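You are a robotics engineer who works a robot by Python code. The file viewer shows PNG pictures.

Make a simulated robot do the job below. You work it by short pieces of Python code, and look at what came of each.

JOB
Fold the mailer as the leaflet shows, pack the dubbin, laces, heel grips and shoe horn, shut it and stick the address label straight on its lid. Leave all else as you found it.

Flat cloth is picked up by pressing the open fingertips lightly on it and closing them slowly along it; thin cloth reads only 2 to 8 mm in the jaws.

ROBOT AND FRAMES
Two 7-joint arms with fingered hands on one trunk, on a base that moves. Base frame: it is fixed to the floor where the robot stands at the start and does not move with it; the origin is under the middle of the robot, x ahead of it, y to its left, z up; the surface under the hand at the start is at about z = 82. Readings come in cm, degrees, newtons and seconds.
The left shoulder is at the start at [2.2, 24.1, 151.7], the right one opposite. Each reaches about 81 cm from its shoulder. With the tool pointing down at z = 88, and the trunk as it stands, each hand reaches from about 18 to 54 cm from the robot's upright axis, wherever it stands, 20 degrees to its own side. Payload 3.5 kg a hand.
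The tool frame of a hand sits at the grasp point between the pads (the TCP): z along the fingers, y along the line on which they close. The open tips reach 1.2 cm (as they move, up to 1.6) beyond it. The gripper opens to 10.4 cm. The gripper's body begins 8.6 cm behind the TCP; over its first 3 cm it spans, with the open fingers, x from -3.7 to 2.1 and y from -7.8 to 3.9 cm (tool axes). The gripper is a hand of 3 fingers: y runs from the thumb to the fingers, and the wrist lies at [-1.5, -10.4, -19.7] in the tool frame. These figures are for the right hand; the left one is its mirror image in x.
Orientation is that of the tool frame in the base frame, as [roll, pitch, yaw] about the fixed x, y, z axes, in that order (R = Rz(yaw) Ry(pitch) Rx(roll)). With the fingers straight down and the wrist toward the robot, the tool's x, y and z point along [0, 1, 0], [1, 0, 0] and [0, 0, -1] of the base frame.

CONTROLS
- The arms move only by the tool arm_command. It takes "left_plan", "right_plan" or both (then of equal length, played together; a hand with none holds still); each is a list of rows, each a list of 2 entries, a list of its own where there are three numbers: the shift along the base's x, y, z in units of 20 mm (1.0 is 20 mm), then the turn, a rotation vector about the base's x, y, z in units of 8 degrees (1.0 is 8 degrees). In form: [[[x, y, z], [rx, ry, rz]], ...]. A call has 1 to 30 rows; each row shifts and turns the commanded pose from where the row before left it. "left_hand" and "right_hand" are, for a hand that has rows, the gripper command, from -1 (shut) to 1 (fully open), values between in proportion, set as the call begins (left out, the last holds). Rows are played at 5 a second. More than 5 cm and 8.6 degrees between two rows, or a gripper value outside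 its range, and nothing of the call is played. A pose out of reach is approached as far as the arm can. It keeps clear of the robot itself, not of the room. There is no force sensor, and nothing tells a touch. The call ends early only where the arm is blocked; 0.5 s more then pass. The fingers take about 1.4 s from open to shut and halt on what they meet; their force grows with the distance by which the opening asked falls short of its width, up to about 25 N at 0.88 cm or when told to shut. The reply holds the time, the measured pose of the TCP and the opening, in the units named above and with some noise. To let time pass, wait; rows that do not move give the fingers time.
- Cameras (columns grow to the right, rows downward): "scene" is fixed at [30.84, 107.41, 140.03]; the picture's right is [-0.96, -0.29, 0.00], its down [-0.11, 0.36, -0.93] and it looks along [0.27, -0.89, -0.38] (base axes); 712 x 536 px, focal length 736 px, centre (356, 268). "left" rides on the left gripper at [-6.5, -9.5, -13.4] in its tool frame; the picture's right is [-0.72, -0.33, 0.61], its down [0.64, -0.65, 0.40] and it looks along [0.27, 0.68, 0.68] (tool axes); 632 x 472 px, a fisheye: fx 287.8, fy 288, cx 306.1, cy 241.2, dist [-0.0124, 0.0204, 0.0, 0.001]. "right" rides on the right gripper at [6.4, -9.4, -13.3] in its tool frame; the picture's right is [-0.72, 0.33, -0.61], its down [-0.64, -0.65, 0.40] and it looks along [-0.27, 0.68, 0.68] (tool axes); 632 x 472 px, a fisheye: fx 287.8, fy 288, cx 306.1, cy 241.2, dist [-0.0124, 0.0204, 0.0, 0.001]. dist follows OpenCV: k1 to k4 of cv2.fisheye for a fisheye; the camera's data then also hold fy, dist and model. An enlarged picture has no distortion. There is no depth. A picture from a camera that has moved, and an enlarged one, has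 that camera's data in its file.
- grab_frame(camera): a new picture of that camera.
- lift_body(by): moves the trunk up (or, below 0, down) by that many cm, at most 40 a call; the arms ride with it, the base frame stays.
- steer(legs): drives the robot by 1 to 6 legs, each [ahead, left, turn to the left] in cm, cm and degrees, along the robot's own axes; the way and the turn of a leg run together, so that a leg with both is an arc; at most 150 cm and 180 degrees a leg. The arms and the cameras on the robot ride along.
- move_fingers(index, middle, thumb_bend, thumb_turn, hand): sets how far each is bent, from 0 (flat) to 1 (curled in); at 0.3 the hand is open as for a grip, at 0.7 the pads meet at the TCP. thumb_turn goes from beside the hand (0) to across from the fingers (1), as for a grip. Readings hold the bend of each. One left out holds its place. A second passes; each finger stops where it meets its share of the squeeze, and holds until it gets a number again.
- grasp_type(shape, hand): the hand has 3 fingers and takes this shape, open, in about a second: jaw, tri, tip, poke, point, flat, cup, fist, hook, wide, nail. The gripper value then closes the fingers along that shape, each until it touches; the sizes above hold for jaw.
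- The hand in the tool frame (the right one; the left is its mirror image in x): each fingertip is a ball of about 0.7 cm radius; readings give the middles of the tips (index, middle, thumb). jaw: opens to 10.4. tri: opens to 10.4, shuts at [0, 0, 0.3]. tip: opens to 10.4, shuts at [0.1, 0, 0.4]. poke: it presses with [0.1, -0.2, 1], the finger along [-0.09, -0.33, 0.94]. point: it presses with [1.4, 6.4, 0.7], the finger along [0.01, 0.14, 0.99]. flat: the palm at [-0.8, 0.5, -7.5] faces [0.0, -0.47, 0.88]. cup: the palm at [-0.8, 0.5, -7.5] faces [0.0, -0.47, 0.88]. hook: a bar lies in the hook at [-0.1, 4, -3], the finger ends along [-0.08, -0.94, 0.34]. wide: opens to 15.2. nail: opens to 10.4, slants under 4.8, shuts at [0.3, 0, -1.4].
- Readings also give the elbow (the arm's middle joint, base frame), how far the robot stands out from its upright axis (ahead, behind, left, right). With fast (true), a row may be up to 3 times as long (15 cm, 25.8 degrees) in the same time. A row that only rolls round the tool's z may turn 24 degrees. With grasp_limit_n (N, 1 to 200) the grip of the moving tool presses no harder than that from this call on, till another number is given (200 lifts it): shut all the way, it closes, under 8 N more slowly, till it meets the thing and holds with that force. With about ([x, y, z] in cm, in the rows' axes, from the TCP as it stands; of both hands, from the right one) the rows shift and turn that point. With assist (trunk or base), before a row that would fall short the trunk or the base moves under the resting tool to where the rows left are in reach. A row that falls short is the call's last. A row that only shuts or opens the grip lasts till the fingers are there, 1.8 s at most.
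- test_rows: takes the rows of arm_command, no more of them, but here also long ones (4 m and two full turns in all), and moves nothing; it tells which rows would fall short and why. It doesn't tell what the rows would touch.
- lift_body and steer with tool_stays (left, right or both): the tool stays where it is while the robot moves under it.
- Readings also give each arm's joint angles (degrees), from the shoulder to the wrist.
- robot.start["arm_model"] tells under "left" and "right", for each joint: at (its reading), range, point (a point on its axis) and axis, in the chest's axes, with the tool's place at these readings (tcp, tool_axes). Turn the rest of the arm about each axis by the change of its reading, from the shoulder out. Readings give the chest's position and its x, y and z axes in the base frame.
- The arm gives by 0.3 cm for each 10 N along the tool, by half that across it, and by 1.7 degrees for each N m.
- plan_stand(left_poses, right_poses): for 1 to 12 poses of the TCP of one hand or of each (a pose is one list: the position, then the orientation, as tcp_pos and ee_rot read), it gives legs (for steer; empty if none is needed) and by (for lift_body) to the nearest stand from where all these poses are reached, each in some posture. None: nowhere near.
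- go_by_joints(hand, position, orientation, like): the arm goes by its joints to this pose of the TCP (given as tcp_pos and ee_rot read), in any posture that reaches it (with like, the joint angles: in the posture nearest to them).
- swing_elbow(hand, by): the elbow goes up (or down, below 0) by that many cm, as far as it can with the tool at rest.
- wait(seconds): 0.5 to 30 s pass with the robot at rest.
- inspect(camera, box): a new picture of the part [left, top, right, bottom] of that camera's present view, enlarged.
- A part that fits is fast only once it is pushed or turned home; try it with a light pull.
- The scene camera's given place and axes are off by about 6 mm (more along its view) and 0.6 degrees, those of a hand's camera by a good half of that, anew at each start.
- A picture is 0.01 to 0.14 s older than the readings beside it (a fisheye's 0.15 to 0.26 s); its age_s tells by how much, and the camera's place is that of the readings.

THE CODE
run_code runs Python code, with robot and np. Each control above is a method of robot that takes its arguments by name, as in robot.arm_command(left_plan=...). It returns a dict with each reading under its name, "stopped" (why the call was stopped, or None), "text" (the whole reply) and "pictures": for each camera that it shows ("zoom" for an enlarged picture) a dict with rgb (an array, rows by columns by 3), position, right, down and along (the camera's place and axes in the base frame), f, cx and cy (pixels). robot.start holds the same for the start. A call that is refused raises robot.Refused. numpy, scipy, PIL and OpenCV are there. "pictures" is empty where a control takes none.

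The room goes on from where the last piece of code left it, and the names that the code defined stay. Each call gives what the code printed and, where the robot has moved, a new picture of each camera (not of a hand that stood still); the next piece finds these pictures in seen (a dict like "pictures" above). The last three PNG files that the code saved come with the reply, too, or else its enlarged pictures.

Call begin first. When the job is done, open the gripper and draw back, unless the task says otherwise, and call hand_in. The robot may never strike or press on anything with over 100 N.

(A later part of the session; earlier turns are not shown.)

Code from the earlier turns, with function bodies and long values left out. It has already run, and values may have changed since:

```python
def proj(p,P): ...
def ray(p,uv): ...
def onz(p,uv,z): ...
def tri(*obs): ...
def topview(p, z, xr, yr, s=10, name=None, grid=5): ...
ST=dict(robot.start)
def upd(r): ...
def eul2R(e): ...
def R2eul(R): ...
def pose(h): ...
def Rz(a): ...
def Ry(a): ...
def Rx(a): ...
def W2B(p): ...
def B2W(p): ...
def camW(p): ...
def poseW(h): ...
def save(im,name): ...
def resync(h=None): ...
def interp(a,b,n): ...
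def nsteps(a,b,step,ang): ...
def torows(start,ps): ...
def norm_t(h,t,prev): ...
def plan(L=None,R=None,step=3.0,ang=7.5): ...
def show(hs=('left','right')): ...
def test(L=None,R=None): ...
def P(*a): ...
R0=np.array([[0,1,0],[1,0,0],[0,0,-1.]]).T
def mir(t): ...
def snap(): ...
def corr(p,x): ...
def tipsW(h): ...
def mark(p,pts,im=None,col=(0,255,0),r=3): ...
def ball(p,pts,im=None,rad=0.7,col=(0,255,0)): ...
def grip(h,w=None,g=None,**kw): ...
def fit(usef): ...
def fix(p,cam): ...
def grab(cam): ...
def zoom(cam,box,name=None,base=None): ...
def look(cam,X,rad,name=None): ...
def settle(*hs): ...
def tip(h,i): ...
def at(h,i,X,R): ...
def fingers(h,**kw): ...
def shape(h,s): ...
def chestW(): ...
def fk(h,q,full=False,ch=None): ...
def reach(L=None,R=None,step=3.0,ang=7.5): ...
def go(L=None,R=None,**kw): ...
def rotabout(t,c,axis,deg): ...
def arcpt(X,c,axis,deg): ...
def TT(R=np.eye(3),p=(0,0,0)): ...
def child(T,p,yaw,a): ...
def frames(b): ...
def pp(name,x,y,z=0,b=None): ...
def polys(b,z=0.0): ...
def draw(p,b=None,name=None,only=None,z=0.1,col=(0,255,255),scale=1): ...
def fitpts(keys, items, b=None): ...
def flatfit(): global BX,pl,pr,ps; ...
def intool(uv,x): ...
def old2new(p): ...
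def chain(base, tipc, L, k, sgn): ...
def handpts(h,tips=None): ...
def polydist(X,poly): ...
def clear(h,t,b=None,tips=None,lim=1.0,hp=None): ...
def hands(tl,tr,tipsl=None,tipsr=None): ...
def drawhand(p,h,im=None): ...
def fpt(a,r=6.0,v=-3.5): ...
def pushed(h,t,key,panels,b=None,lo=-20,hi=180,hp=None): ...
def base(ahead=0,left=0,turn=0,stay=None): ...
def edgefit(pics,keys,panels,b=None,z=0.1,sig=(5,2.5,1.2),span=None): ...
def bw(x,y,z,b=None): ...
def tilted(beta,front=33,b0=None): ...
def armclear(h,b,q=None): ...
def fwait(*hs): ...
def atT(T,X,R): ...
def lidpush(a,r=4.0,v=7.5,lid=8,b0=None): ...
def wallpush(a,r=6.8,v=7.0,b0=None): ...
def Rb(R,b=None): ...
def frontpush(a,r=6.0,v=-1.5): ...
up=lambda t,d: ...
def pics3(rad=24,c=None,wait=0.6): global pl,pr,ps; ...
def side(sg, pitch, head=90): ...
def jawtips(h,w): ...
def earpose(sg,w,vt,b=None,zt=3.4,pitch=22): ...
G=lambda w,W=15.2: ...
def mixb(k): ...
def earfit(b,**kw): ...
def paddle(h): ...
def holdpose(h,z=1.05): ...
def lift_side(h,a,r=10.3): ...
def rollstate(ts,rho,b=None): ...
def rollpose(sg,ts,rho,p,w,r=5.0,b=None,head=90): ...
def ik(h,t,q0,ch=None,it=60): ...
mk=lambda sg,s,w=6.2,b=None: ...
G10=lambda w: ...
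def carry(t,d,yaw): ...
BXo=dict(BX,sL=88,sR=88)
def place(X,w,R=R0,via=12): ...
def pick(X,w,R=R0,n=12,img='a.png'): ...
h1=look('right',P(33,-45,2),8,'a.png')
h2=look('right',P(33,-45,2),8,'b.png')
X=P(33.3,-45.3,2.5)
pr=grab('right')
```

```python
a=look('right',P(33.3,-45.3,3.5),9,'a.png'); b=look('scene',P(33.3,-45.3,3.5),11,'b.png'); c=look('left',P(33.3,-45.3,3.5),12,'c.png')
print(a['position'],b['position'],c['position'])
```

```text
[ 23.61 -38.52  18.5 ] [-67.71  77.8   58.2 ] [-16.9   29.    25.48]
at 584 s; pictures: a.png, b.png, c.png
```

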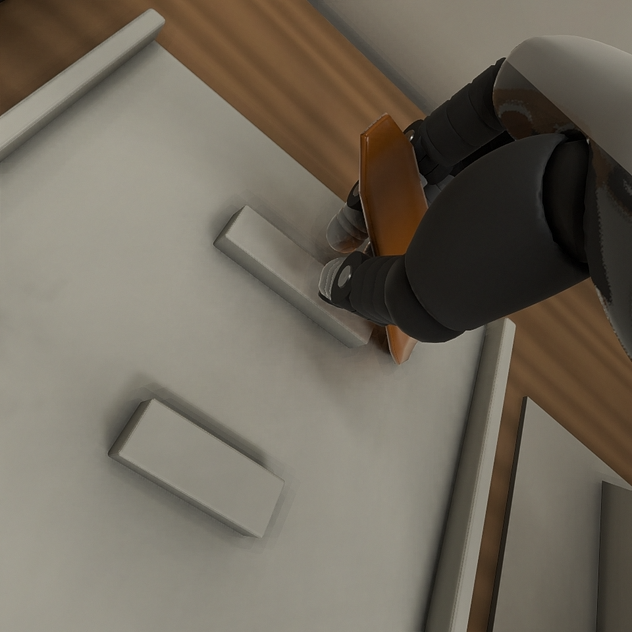

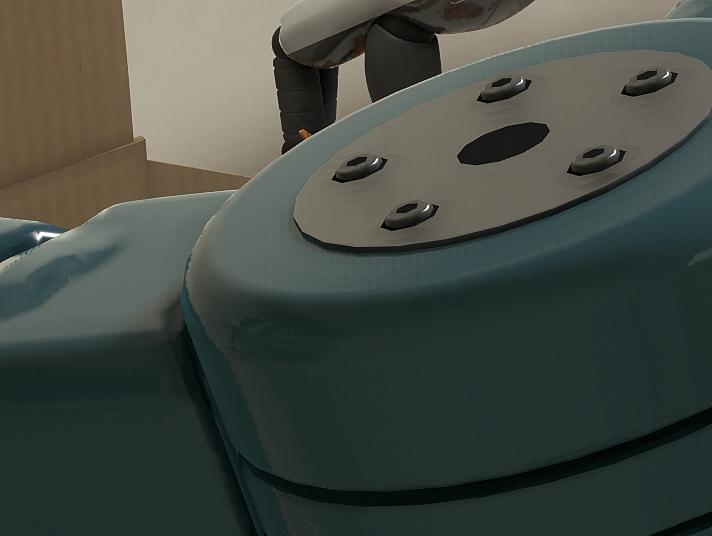

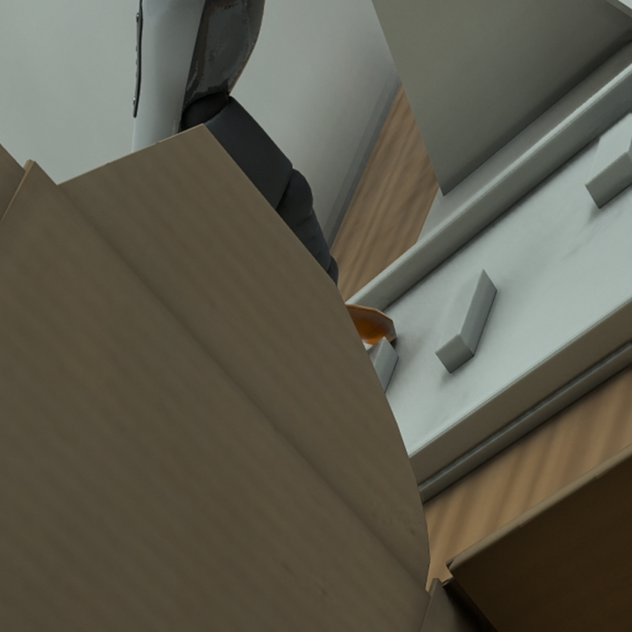

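```python
for uv in [(245,205),(218,240),(362,345)]: print(uv,onz(a,uv,1.85))
for uv in [(150,400),(111,452),(262,537),(283,481)]: print(uv,onz(a,uv,1.85))
print('wide end',onz(a,(400,362),0.9),onz(a,(400,362),1.5))
print(tri((a,(400,362)),(c,(395,338))))
for z in (7,8,9,10): print(z,onz(a,(375,122),z))
print(tri((a,(385,115)),(b,(305,130))))
```

```text
(245, 205) [ 34.16 -41.55   1.85]
(218, 240) [ 32.36 -41.46   1.85]
(362, 345) [ 32.43 -48.41   1.85]
(150, 400) [ 27.12 -42.44   1.85]
(111, 452) [ 25.62 -42.3    1.85]
(262, 537) [ 25.61 -47.47   1.85]
(283, 481) [ 27.11 -47.42   1.85]
wide end [ 33.35 -51.03   0.9 ] [ 33.02 -50.6    1.5 ]
(array([ 33.47, -51.12,   0.75]), array([0.04, 0.04]))
7 [ 36.75 -42.75   7.  ]
8 [ 35.61 -42.38   8.  ]
9 [ 34.47 -42.01   9.  ]
10 [ 33.32 -41.65  10.  ]
(array([ 33.11, -41.63,  10.45]), array([0.1, 0.1]))
at 584 s; pictures: none, as the robot has not moved
```

```python
go(R=(P(33.3,-45.3,3.2),R0),step=0.4)
look('right',P(33.3,-45.3,3.5),9,'a.png')
for w,z in [(1.0,3.15),(1.8,3.0),(2.4,2.8),(3.0,2.6)]:
    grip('right',w); fwait('right'); go(R=(P(33.3,-45.3,z),R0),step=0.3,quiet=True)
look('right',P(33.3,-45.3,3.5),9,'b.png')
```

```text
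right p [ 33.36 -45.24   3.17] err [ 0.06  0.06 -0.03] ang 0.3 w 0.01 q [ 70  43 -95  45  71 -28  33]
right w 0.81 tips [[0.64, 1.17, 0.38], [-1.13, 1.21, 0.42], [0.1, -1.29, 0.27]] bend [0.67, 0.66, 0.68, 1.0]
right [[0.64, 1.17, 0.38], [-1.13, 1.21, 0.42], [0.1, -1.29, 0.27]] [0.67, 0.66, 0.67, 1.0]
right w 1.55 tips [[0.63, 1.61, 0.39], [-1.12, 1.74, 0.45], [0.04, -1.79, 0.27]] bend [0.64, 0.63, 0.65, 1.0]
right [[0.63, 1.61, 0.39], [-1.12, 1.74, 0.45], [0.04, -1.79, 0.27]] [0.64, 0.63, 0.65, 1.0]
right w 2.16 tips [[0.53, 1.88, 0.34], [-1.1, 1.84, 0.35], [-0.02, -1.99, 0.28]] bend [0.61, 0.61, 0.63, 1.0]
right [[0.53, 1.88, 0.34], [-1.1, 1.84, 0.35], [-0.02, -1.99, 0.28]] [0.61, 0.61, 0.63, 1.0]
right w 2.71 tips [[0.61, 2.25, 0.31], [-1.12, 2.18, 0.38], [-0.09, -2.23, 0.23]] bend [0.59, 0.59, 0.6, 1.0]
right [[0.61, 2.25, 0.31], [-1.12, 2.18, 0.38], [-0.09, -2.23, 0.23]] [0.59, 0.59, 0.6, 1.0]
at 594 s; pictures: scene, right, a.png, b.png
```

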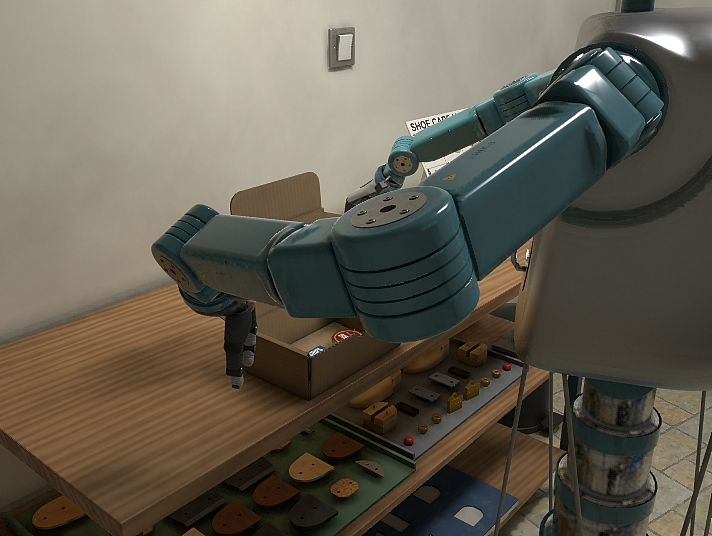

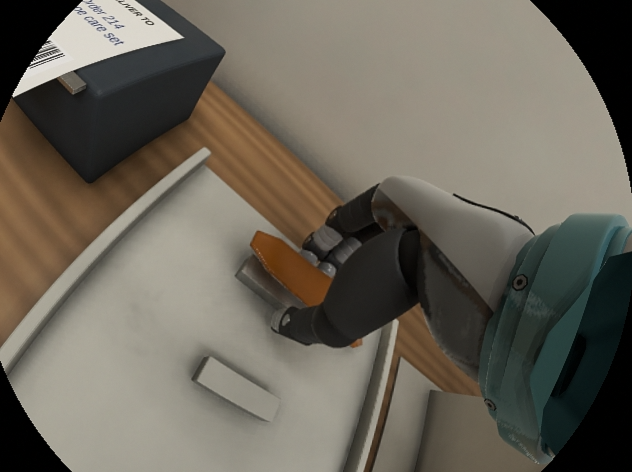

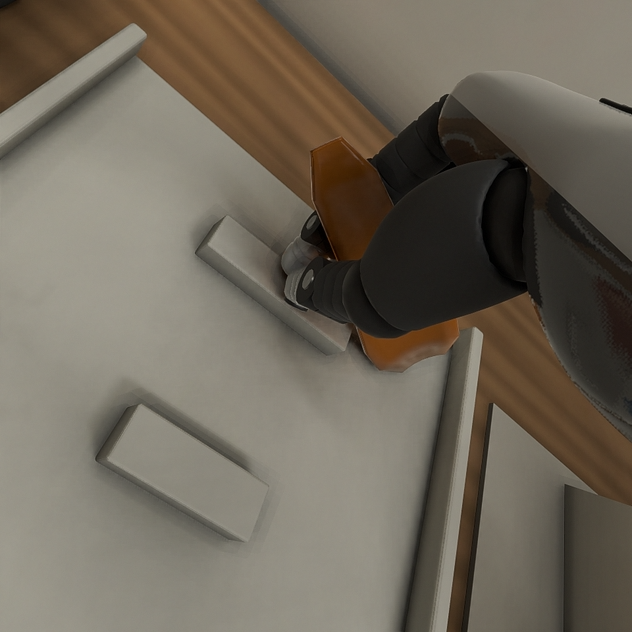

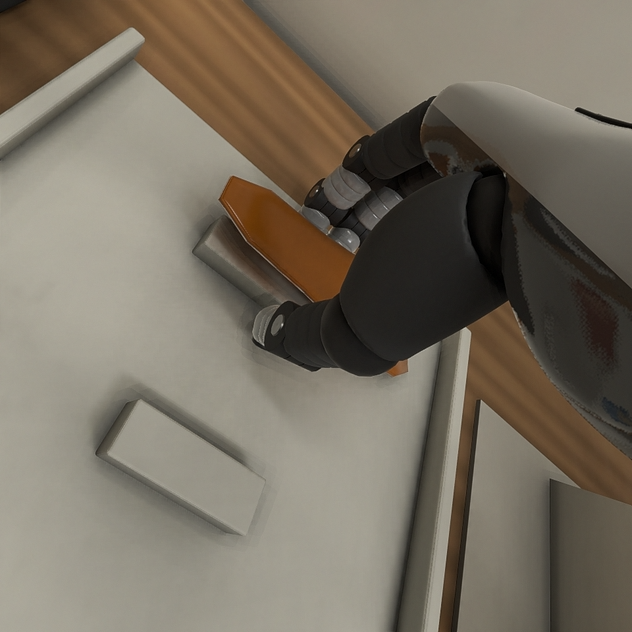

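```python
for w,z in [(3.6,2.6),(4.3,2.6),(5.5,2.6)]:
    grip('right',w); fwait('right')
a=look('right',P(33.3,-45.3,2.5),9,'a.png')
go(R=(P(33.3,-45.3,6),R0),step=0.8)
b=look('right',P(33.3,-45.3,2.5),9,'b.png')
c=look('left',P(33.3,-45.3,2.5),9,'c.png')
```

```text
right w 3.38 tips [[0.65, 2.53, 0.37], [-1.12, 2.48, 0.41], [0.0, -2.58, 0.26]] bend [0.56, 0.56, 0.57, 1.0]
right [[0.65, 2.53, 0.37], [-1.12, 2.48, 0.41], [0.0, -2.58, 0.26]] [0.56, 0.56, 0.57, 1.0]
right w 4.09 tips [[0.52, 2.86, 0.41], [-1.09, 2.83, 0.35], [0.03, -2.95, 0.34]] bend [0.53, 0.53, 0.54, 1.0]
right [[0.52, 2.86, 0.41], [-1.09, 2.83, 0.35], [0.03, -2.95, 0.34]] [0.53, 0.53, 0.54, 1.0]
right w 5.27 tips [[0.58, 3.4, 0.38], [-1.15, 3.48, 0.41], [-0.02, -3.49, 0.31]] bend [0.49, 0.49, 0.5, 1.0]
right [[0.58, 3.4, 0.38], [-1.15, 3.48, 0.41], [-0.02, -3.49, 0.31]] [0.49, 0.49, 0.5, 1.0]
right p [ 33.37 -45.2    6.03] err [0.07 0.1  0.03] ang 0.4 w 5.27 q [ 73  47 -95  52  68 -32  36]
at 599 s; pictures: scene, right, a.png, b.png, c.png
```

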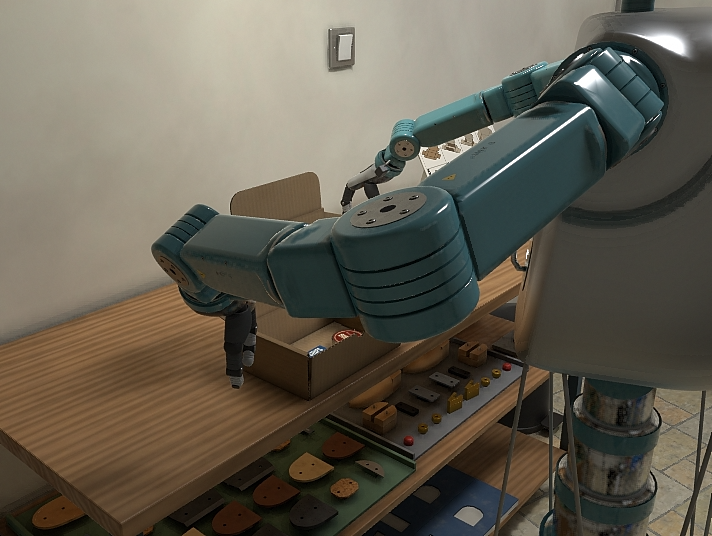

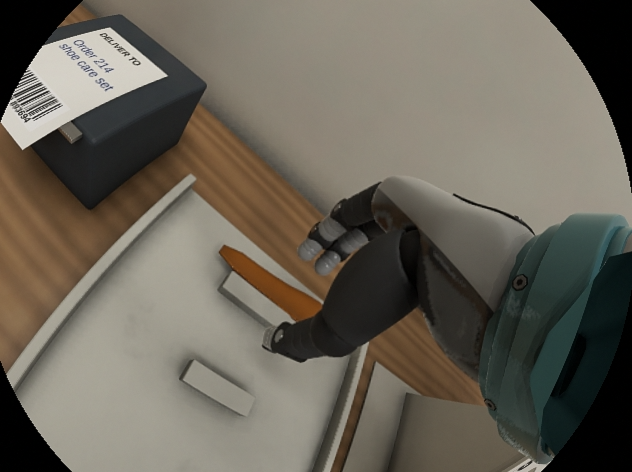

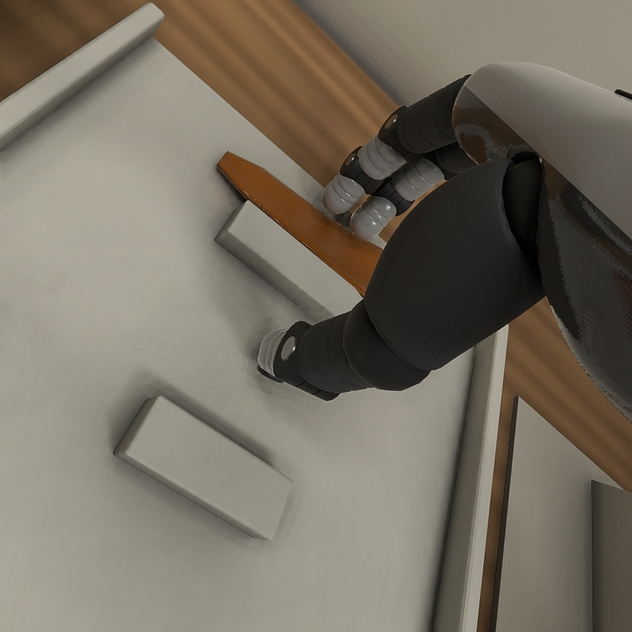

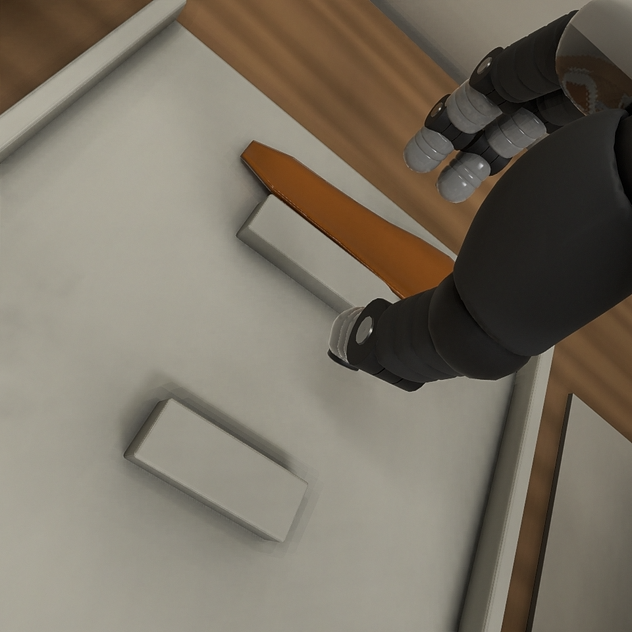

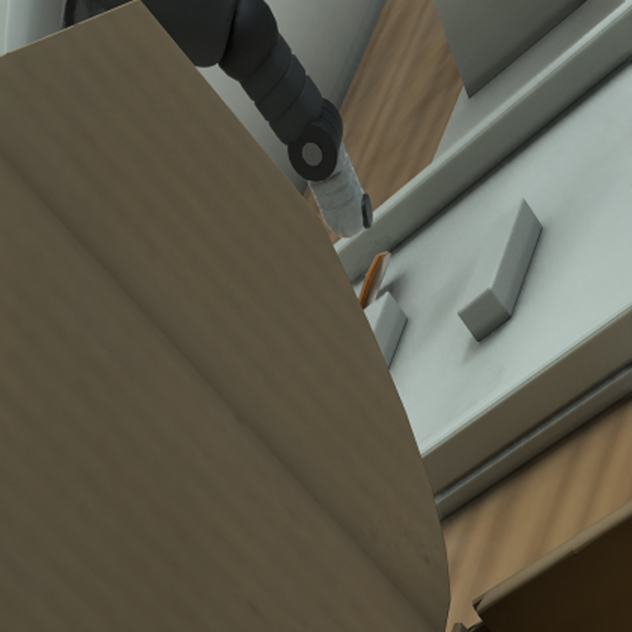

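```python
X=P(35.3,-45.3,1.5)
go(R=(P(35.3,-53,10),R0),gr=G10(7)); upd(robot.wait(seconds=0.6))
a=look('right',X,8,'a.png')
print(reach(None,(P(40,-50,12),Rz(20)@R0)))
print(a['position'])
```

```text
right p [ 35.42 -52.8   10.11] err [0.12 0.2  0.11] ang 0.5 w 7.04 q [ 74  48 -85  37  88 -35   4]
right hand would fall short: row 2, 3 (row 2: the arm is stretched; short by 2.0 cm and 7.0 degrees; the last pose is in reach with the trunk moved by -10.0 cm; with assist the robot looks for a place from which the rows are in reach)
right fingertips at the last pose, as now bent (base frame): [[85.7, -51.1, 93.6], [85.7, -52.8, 93.6], [77.2, -51.3, 93.7]]
[ 25.71 -46.16  23.61]
at 601 s; pictures: scene, right, a.png
```

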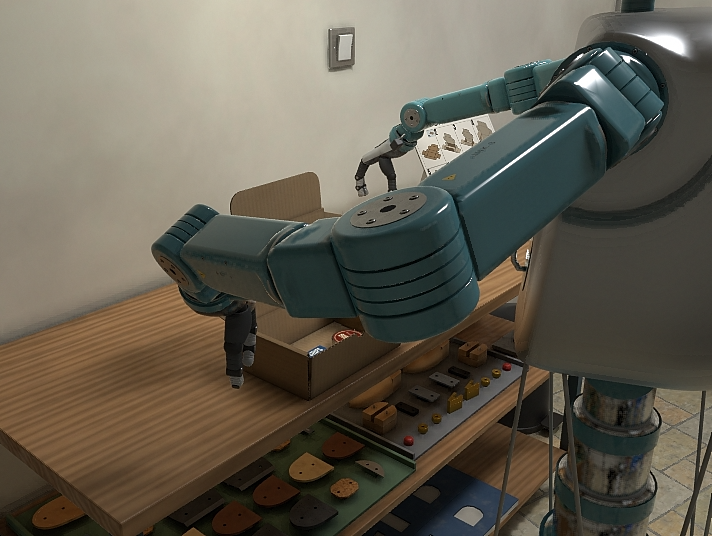

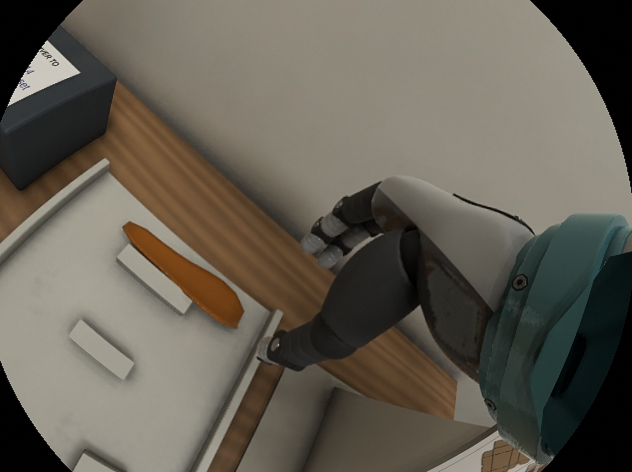

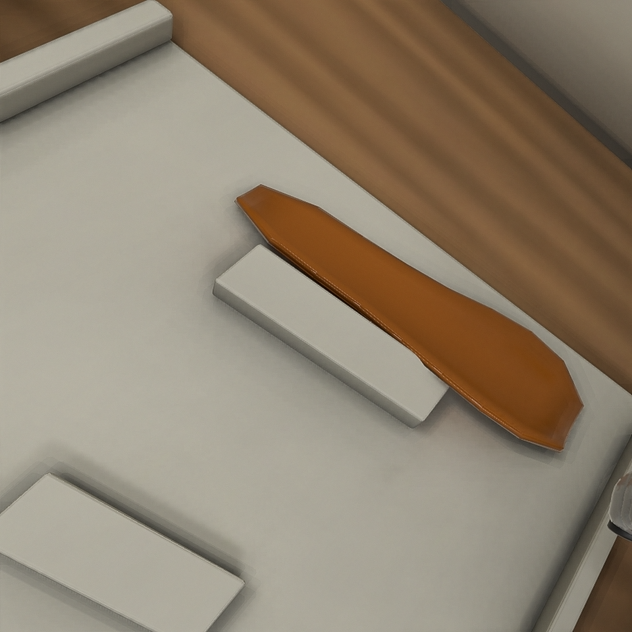

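```python
a1=a
go(R=(P(26,-54,9),Rz(-10)@R0)); upd(robot.wait(seconds=0.6))
b=look('right',X,8,'b.png')
go(R=(P(36,-47,13),Rz(-25)@R0)); upd(robot.wait(seconds=0.6))
c=look('right',X,8,'c.png')
print(b['position'],c['position'])
```

```text
right p [ 26.05 -53.8    8.93] err [ 0.05  0.2  -0.07] ang 0.5 w 7.05 q [ 73  69 -95  79  52 -38  59]
right p [ 36.09 -47.02  12.96] err [ 0.09 -0.02 -0.04] ang 0.2 w 7.05 q [ 80  43 -92  49  57 -52  61]
[ 17.75 -45.6   22.63] [ 30.22 -36.81  26.68]
at 605 s; pictures: scene, right, b.png, c.png
```

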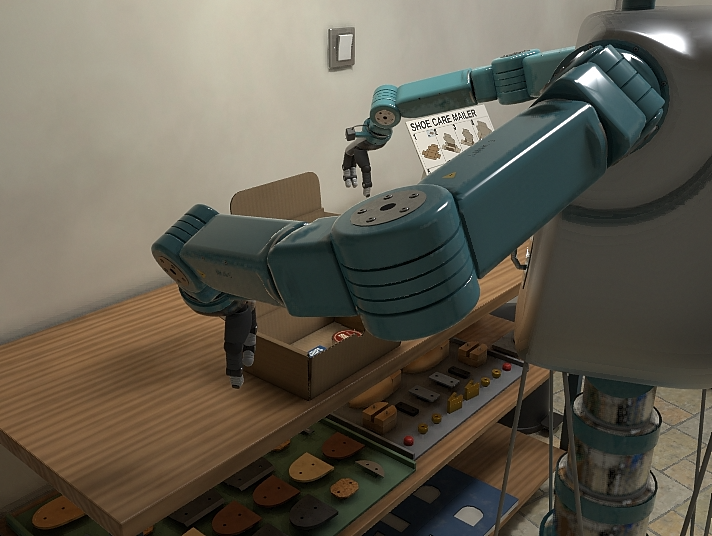

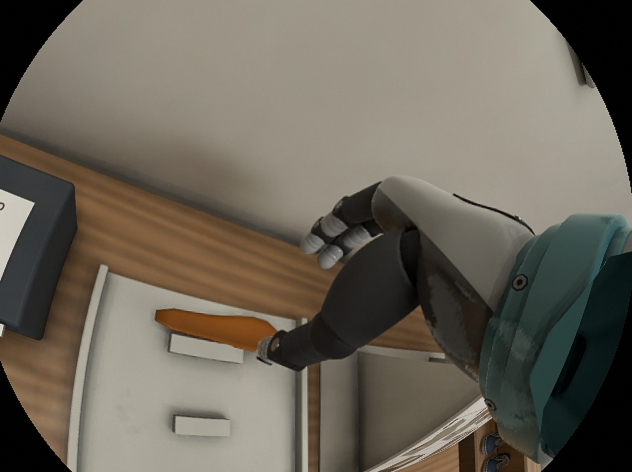

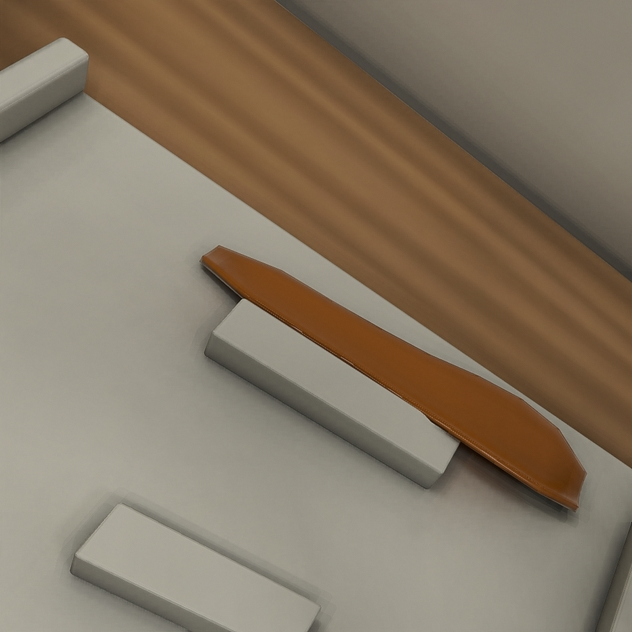

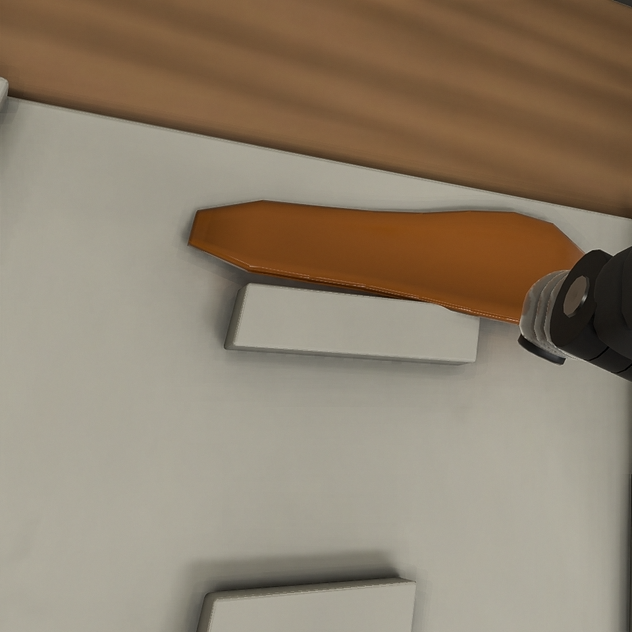

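```python
pts={'nn':[(a1,(236,201)),(b,(201,260)),(c,(188,242))],
'nf':[(a1,(262,185)),(b,(218,246)),(c,(197,211))],
'f2':[(a1,(322,208)),(b,(283,271)),(c,(262,201))],
'n2':[(a1,(270,241)),(b,(243,295)),(c,(249,268))],
'wn':[(a1,(563,449)),(b,(578,509))],
'wf':[(a1,(583,405)),(b,(586,473))],
'f7':[(a1,(562,360)),(b,(557,428)),(c,(553,225))],
'f6':[(a1,(526,327)),(b,(522,399)),(c,(517,212))],
'ris1':[(a1,(259,244)),(b,(243,299)),(c,(246,285))],
'ris2':[(a1,(447,388)),(b,(459,441)),(c,(479,316))],
'trayedge':[(a1,(173,42)),(b,(85,93)),(c,(8,97))],
}
for k,v in pts.items(): print(k,tri(*v))
for uv in [(432,358),(470,398),(527,443)]: print(uv,onz(a1,uv,1.9))
print(onz(c,(600,212),0.65),onz(c,(300,155),0.65))
```

```text
nn (array([ 35.16, -40.06,   1.06]), array([0.01, 0.03, 0.03]))
nf (array([ 36.07, -40.08,   0.92]), array([0.04, 0.01, 0.05]))
f2 (array([ 36.64, -41.74,   0.89]), array([0.06, 0.04, 0.09]))
n2 (array([ 34.53, -41.61,   1.56]), array([0.06, 0.08, 0.02]))
wn (array([ 34.32, -52.98,   1.75]), array([0.03, 0.03]))
wf (array([ 36.29, -52.97,   1.24]), array([0.03, 0.03]))
f7 (array([ 37.07, -51.31,   1.51]), array([0.03, 0.02, 0.01]))
f6 (array([ 37.23, -49.67,   1.64]), array([0.19, 0.13, 0.09]))
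ris1 (array([ 34.08, -41.63,   1.95]), array([0.04, 0.05, 0.06]))
ris2 (array([ 33.7 , -48.49,   2.17]), array([0.04, 0.05, 0.03]))
trayedge (array([ 38.37, -34.99,   0.68]), array([0.01, 0.02, 0.03]))
(432, 358) [ 34.27 -47.55   1.9 ]
(470, 398) [ 33.91 -49.29   1.9 ]
(527, 443) [ 33.75 -51.7    1.9 ]
[ 38.09 -53.9    0.65] [ 38.21 -42.48   0.65]
at 605 s; pictures: none, as the robot has not moved
```

```python
def rim(p,v,side,zs):
    pass
import cv2
def mask(p):
    im=p['rgb'].astype(float); return (im[...,0]-im[...,2]>55)&(im[...,0]>1.55*im[...,1])
def edges_at(p,v,z):
    us=np.arange(32.5,38.2,0.01); m=mask(p); out=[]
    for u in us:
        x,y=proj(p,P(u,v,z)); out.append(m[int(round(y)),int(round(x))] if 0<=x<631 and 0<=y<631 else False)
    i=np.where(out)[0]; return (us[i[0]],us[i[-1]]) if len(i) else (np.nan,np.nan)
for v in (-43,-45,-47,-49,-50,-51):
    res=[]
    for s in (0,1):
        best=None
        for z in np.arange(0.6,2.6,0.05):
            e=[edges_at(p,v,z)[s] for p in (a1,b,c)]
            d=np.nanstd(e)
            if best is None or d<best[0]: best=(round(d,3),round(z,2),round(np.nanmean(e),2))
        res.append(best)
    print(v,res)
save(np.hstack([(mask(p)*255).astype(np.uint8) for p in (a1,b,c)]),'m.png')
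```

```text
-43 [(np.float64(0.005), np.float64(1.8), np.float64(34.31)), (np.float64(0.016), np.float64(0.9), np.float64(36.66))]
-45 [(np.float64(0.005), np.float64(2.05), np.float64(34.16)), (np.float64(0.014), np.float64(1.05), np.float64(36.73))]
-47 [(np.float64(0.005), np.float64(2.15), np.float64(34.0)), (np.float64(0.005), np.float64(1.2), np.float64(36.94))]
-49 [(np.float64(0.012), np.float64(2.35), np.float64(33.66)), (np.float64(0.005), np.float64(1.35), np.float64(37.24))]
-50 [(np.float64(0.074), np.float64(2.0), np.float64(33.82)), (np.float64(0.005), np.float64(1.3), np.float64(37.32))]
-51 [(np.float64(0.342), np.float64(0.65), np.float64(34.71)), (np.float64(0.029), np.float64(1.1), np.float64(37.29))]
at 605 s; pictures: m.png
```

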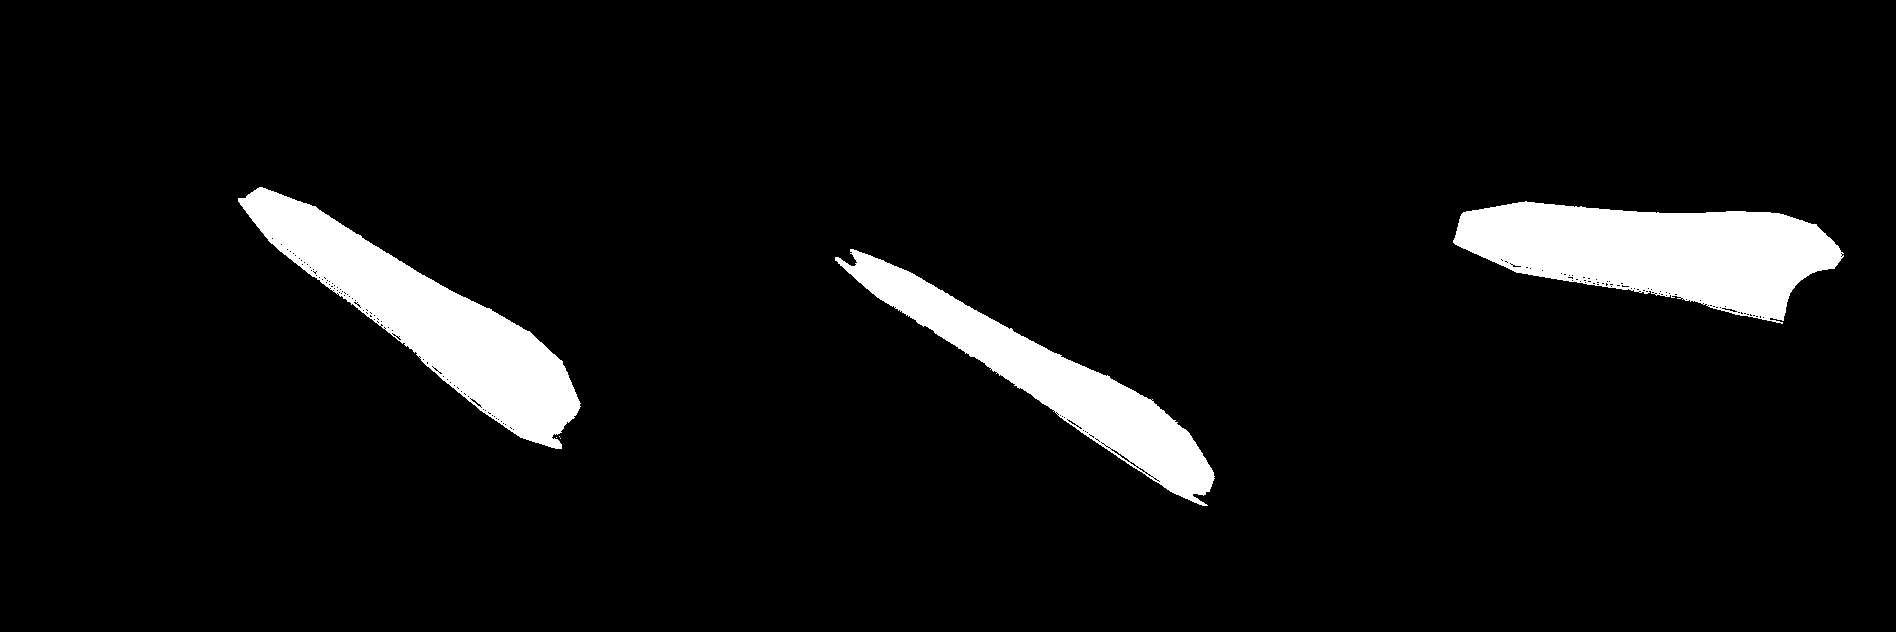

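```python
Rg=Ry(11)@R0
M=P(35.48,-49.7,1.97); Xg=M-0.33*Rg[:,2]
print(Xg, reach(None,[(Xg+P(0,0,5),Rg),(Xg,Rg)]))
print({k:ST[k] for k in ST if 'stand' in k or 'out' in k or 'chest' in k})
print(ST.keys())
```

```text
[ 35.54 -49.7    2.29] right hand would fall short: row 3, 4, 5, 6 (row 3: the arm is stretched; short by 0.4 cm and 2.0 degrees; the last pose is in reach with the trunk moved by -20.0 cm; with assist the robot looks for a place from which the rows are in reach)
right fingertips at the last pose, as now bent (base frame): [[81.5, -50.5, 83.1], [80.9, -52.1, 83.1], [73.6, -47.9, 84.8]]
{'stands out': [69.4, 24.0, 58.9, 54.3], 'chest position': [24.83, 8.74, 128.19], 'chest axes': [[0.9881, -0.1342, -0.0746], [0.1345, 0.9909, 0.0], [0.0739, -0.0101, 0.9972]], "left joints allow a turn about the tool's z of": [200.0, -90.0], "right joints allow a turn about the tool's z of": [30.0, -30.0], 'left hand out of reach, approached as far as the arm can': 'row 3 (row 3: the arm is stretched; short by 0.4 cm and 1.0 degrees)'}
dict_keys(['stopped', 'text', 't', 'left_tcp_pos', 'left_ee_rot', 'left_width', 'left_shape', 'left_bend', 'left_fingertips', 'left_joint angles', 'left_elbow', 'right_tcp_pos', 'right_ee_rot', 'right_width', 'right_shape', 'right_bend', 'right_fingertips', 'right_joint angles', 'right_elbow', 'trunk travel left (down, up)', 'robot x, y, heading', 'stands out', 'chest position', 'chest axes', 'pictures', 'arm_model', "left joints allow a turn about the tool's z of", "right joints allow a turn about the tool's z of", 'left hand out of reach, approached as far as the arm can', 'cut short'])
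at 605 s; pictures: scene
```

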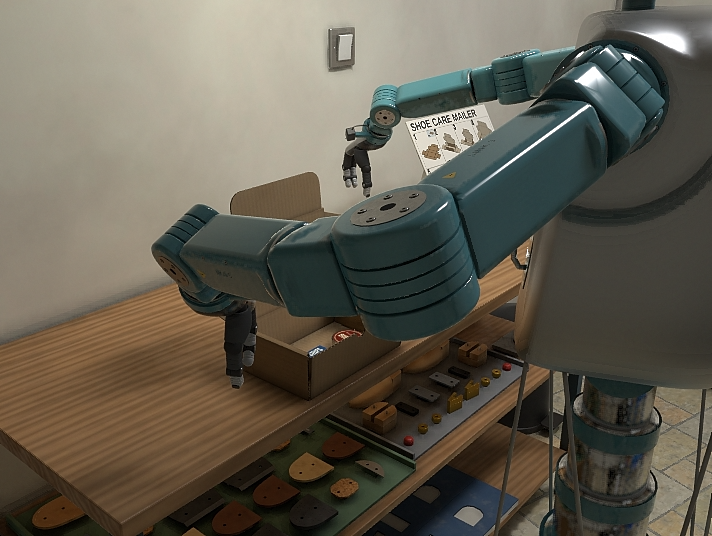

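```python
go(R=(P(31,-48,11),R0))
r=upd(robot.lift_body(by=-8,tool_stays='both')); print(r['stopped'],r['text'][:400]); show(); print(chestW())
print(reach(None,[(Xg+P(0,0,5),Rg),(Xg,Rg)]))
```

```text
right p [ 31.11 -47.9   10.86] err [ 0.11  0.1  -0.14] ang 0.4 w 7.05 q [ 78  58 -95  68  65 -37  40]
None t: 608.2
left_tcp_pos: [68.34, 36.27, 95.1]
left_ee_rot: [179.7, 0.2, 17.2]
left_width: 3.43
left_shape: jaw
left_bend: [0.57, 0.57, 0.57, 1.0]
left_fingertips: [[-0.74, 2.33, 0.38], [1.13, 2.41, 0.4], [0.0, -2.48, 0.34]]
left_joint angles: [53.9, 80.5, -51.5, 109.9, 108.0, -59.5, -45.4]
left_elbow: [42.6, 59.85, 115.86]
right_tcp_pos: [73.99, -46.26, 92.89]
right_ee_rot: [179.9, -0.3, 67.2]
right
left p [-5.86 26.1  13.1 ] err [0.03 0.17 0.03] ang 0.1 w 3.43 q [ 54  80 -52 110 108 -60 -45]
right p [ 31.07 -47.92  10.89] err [ 0.07  0.08 -0.11] ang 0.4 w 7.05 q [ 89  67 -92  81  66 -49  40]
(array([-33.61, -15.56,  38.15]), array([[ 0.96, -0.26,  0.13],
       [ 0.25,  0.97,  0.03],
       [-0.13,  0.  ,  0.99]]))
every row is in reach
right fingertips at the last pose, as now bent (base frame): [[81.5, -50.5, 83.0], [80.8, -52.1, 83.0], [73.6, -47.9, 84.7]]
at 608 s; pictures: scene, right
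```

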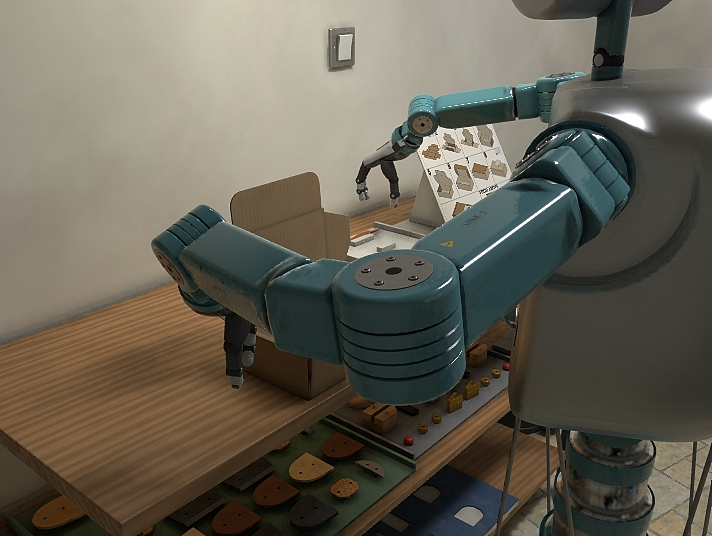

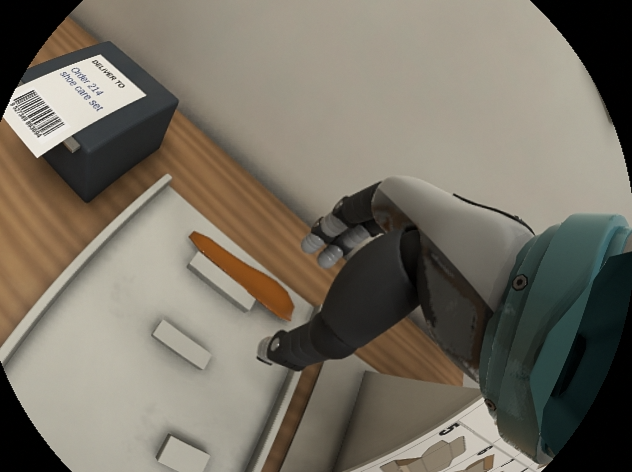

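```python
resync()
go(R=[(Xg+P(0,0,5),Rg),(Xg+P(0,0,2),Rg)],gr=G10(4.9)); fwait('right'); settle('right')
go(R=(Xg+P(0,0,0.1),Rg),step=0.5)
print(tipsW('right'))
a=look('right',M,6,'a.png'); b=look('scene',M,8,'b.png'); c=look('left',M,7,'c.png')
```

```text
right p [ 35.5  -49.78   4.36] err [-0.04 -0.08  0.07] ang 0.3 w 4.91 q [ 83  43 -87  32  88 -52   4]
right [[0.64, 3.13, 0.41], [-1.04, 3.18, 0.36], [0.09, -3.28, 0.27]] [0.52, 0.51, 0.5, 1.0]
right p [ 35.57 -49.46   4.31] err [0.02 0.24 0.02] ang 0.2 w 4.92 q [ 83  43 -87  32  88 -51   5]
right p [ 35.65 -49.55   2.36] err [ 0.11  0.15 -0.03] ang 0.2 w 4.92 q [ 80  40 -85  26  89 -50   1]
[[ 38.64 -48.9    1.36]
 [ 38.71 -50.58   1.4 ]
 [ 32.38 -49.47   2.72]]
at 612 s; pictures: scene, right, a.png, b.png, c.png
```

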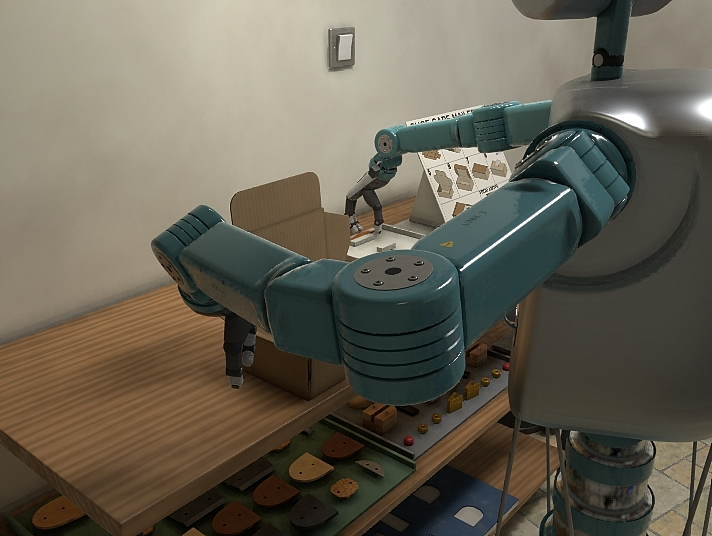

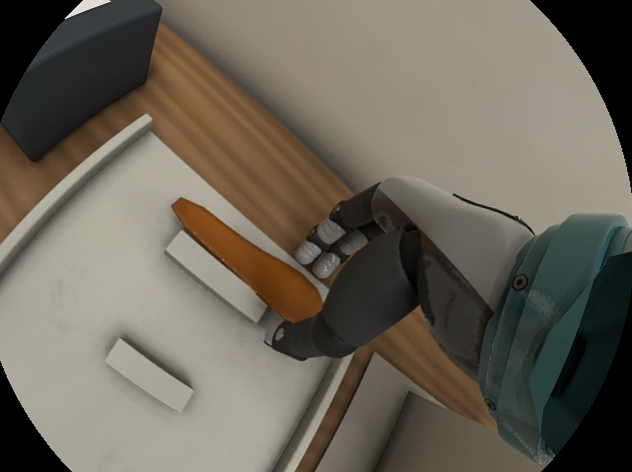

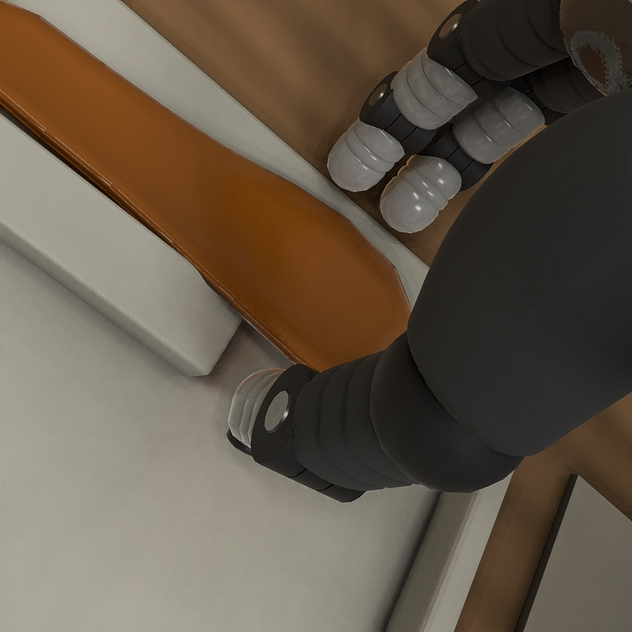

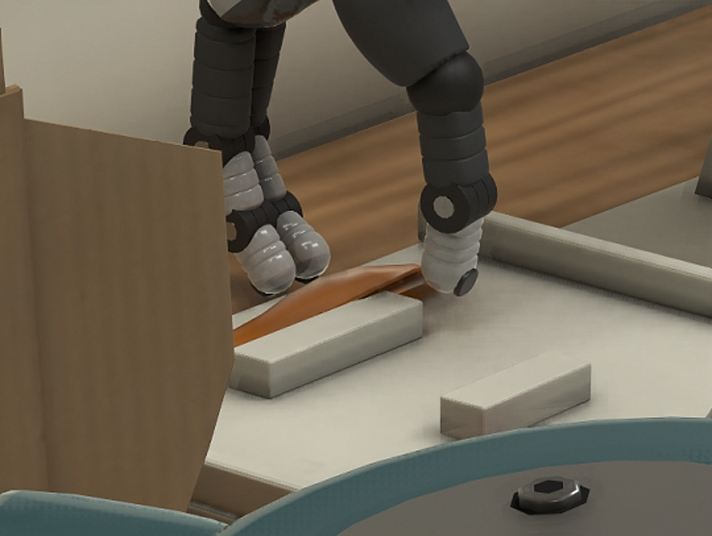

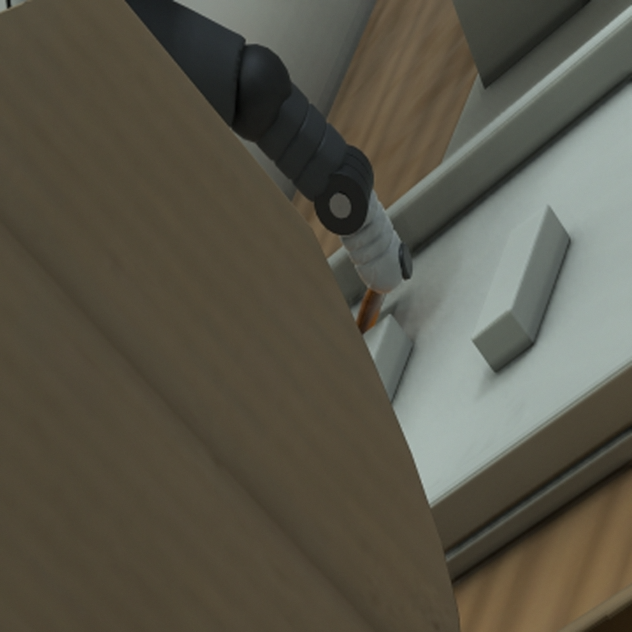

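```python
go(R=(Xg+P(-0.05,-0.2,-0.03),Rg),step=0.5)
grip('right',3.0,grasp_limit_n=4); fwait('right'); print(ST['right_width']); print(tipsW('right'))
a=look('right',M,6,'a.png'); b=look('scene',M,8,'b.png')
```

```text
right p [ 35.54 -49.75   2.25] err [ 0.04  0.15 -0.01] ang 0.2 w 4.96 q [ 80  40 -85  26  89 -50   1]
right w 3.52 tips [[0.57, 2.47, 0.36], [-1.07, 2.46, 0.39], [0.1, -1.99, 0.25]] bend [0.57, 0.57, 0.58, 1.0]
right [[0.52, 2.53, 0.36], [-1.07, 2.46, 0.39], [0.1, -1.99, 0.25]] [0.57, 0.57, 0.58, 1.0]
3.41
[[ 37.96 -49.24   1.38]
 [ 37.89 -50.83   1.37]
 [ 33.54 -49.68   2.35]]
at 616 s; pictures: scene, right, a.png, b.png
```

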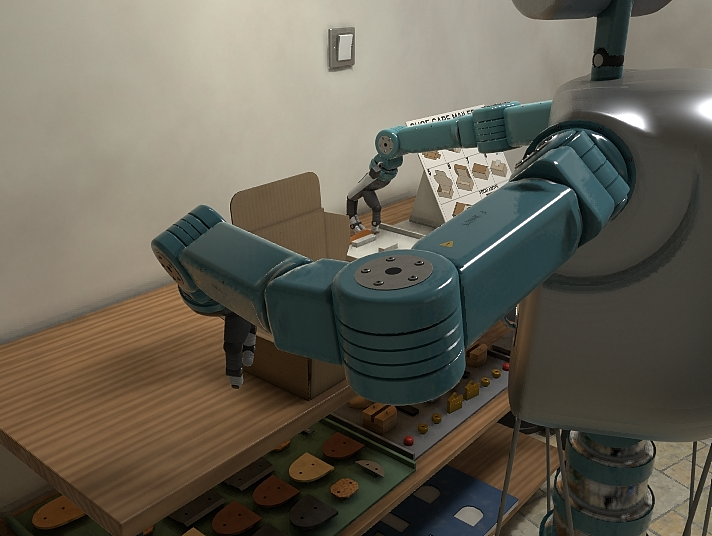

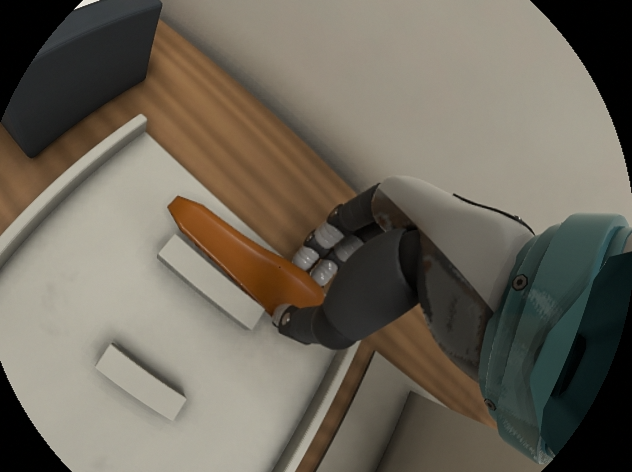

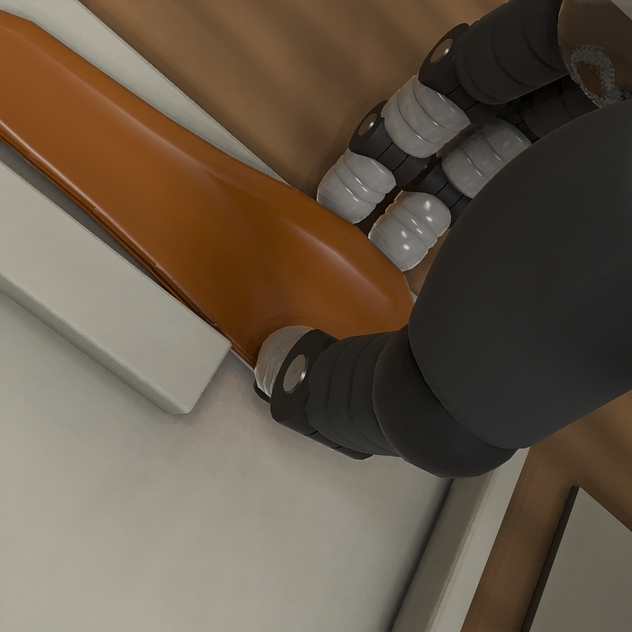

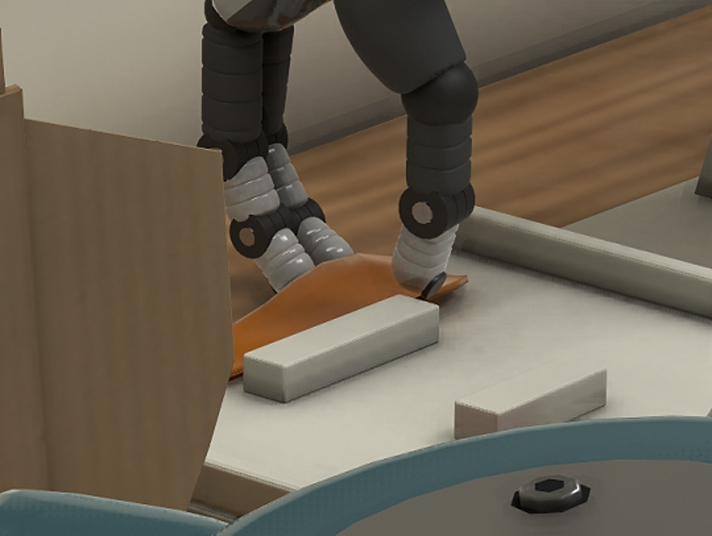

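```python
grip('right',5.2); fwait('right')
go(R=(Xg+P(0,0,1.5),Rg),step=0.6,quiet=True); go(R=(P(35.3,-52,8),R0)); upd(robot.wait(seconds=0.6))
a1=look('right',X,8,'a.png'); s=look('scene',M,8,'c.png')
go(R=(P(26,-54,9),Rz(-10)@R0)); upd(robot.wait(seconds=0.6))
b=look('right',X,8,'b.png')
def rims(ps_,vs):
  for v in vs:
    res=[]
    for s_ in (0,1):
        best=None
        for z in np.arange(0.6,2.6,0.05):
            e=[edges_at(p,v,z)[s_] for p in ps_]
            d=np.nanstd(e)
            if best is None or d<best[0]: best=(round(float(d),3),round(float(z),2),round(float(np.nanmean(e)),2))
        res.append(best)
    print(v,res)
rims((a1,b),(-43,-45,-47,-48,-49,-50,-51))
```

```text
right w 4.96 tips [[0.56, 3.28, 0.41], [-1.04, 3.27, 0.39], [-0.02, -3.47, 0.3]] bend [0.5, 0.5, 0.51, 1.0]
right [[0.56, 3.28, 0.41], [-1.04, 3.27, 0.39], [-0.02, -3.47, 0.3]] [0.5, 0.5, 0.51, 1.0]
right p [ 35.2  -51.93   7.91] err [-0.1   0.07 -0.09] ang 0.3 w 4.95 q [ 86  59 -92  59  77 -41  22]
right p [ 26.12 -53.88   9.07] err [0.12 0.12 0.07] ang 0.3 w 4.95 q [ 85  78 -92  92  57 -49  54]
-43 [(0.0, 1.3, 34.14), (0.0, 1.0, 36.64)]
-45 [(0.0, 1.7, 33.89), (0.0, 1.1, 36.78)]
-47 [(0.0, 1.75, 33.7), (0.0, 1.25, 37.03)]
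-48 [(0.005, 1.8, 33.6), (0.0, 1.35, 37.25)]
-49 [(0.0, 1.55, 33.51), (0.0, 1.5, 37.33)]
-50 [(0.0, 1.45, 33.48), (0.01, 1.5, 37.44)]
-51 [(0.005, 1.5, 33.5), (0.0, 1.45, 37.38)]
at 621 s; pictures: scene, right, a.png, c.png, b.png
```

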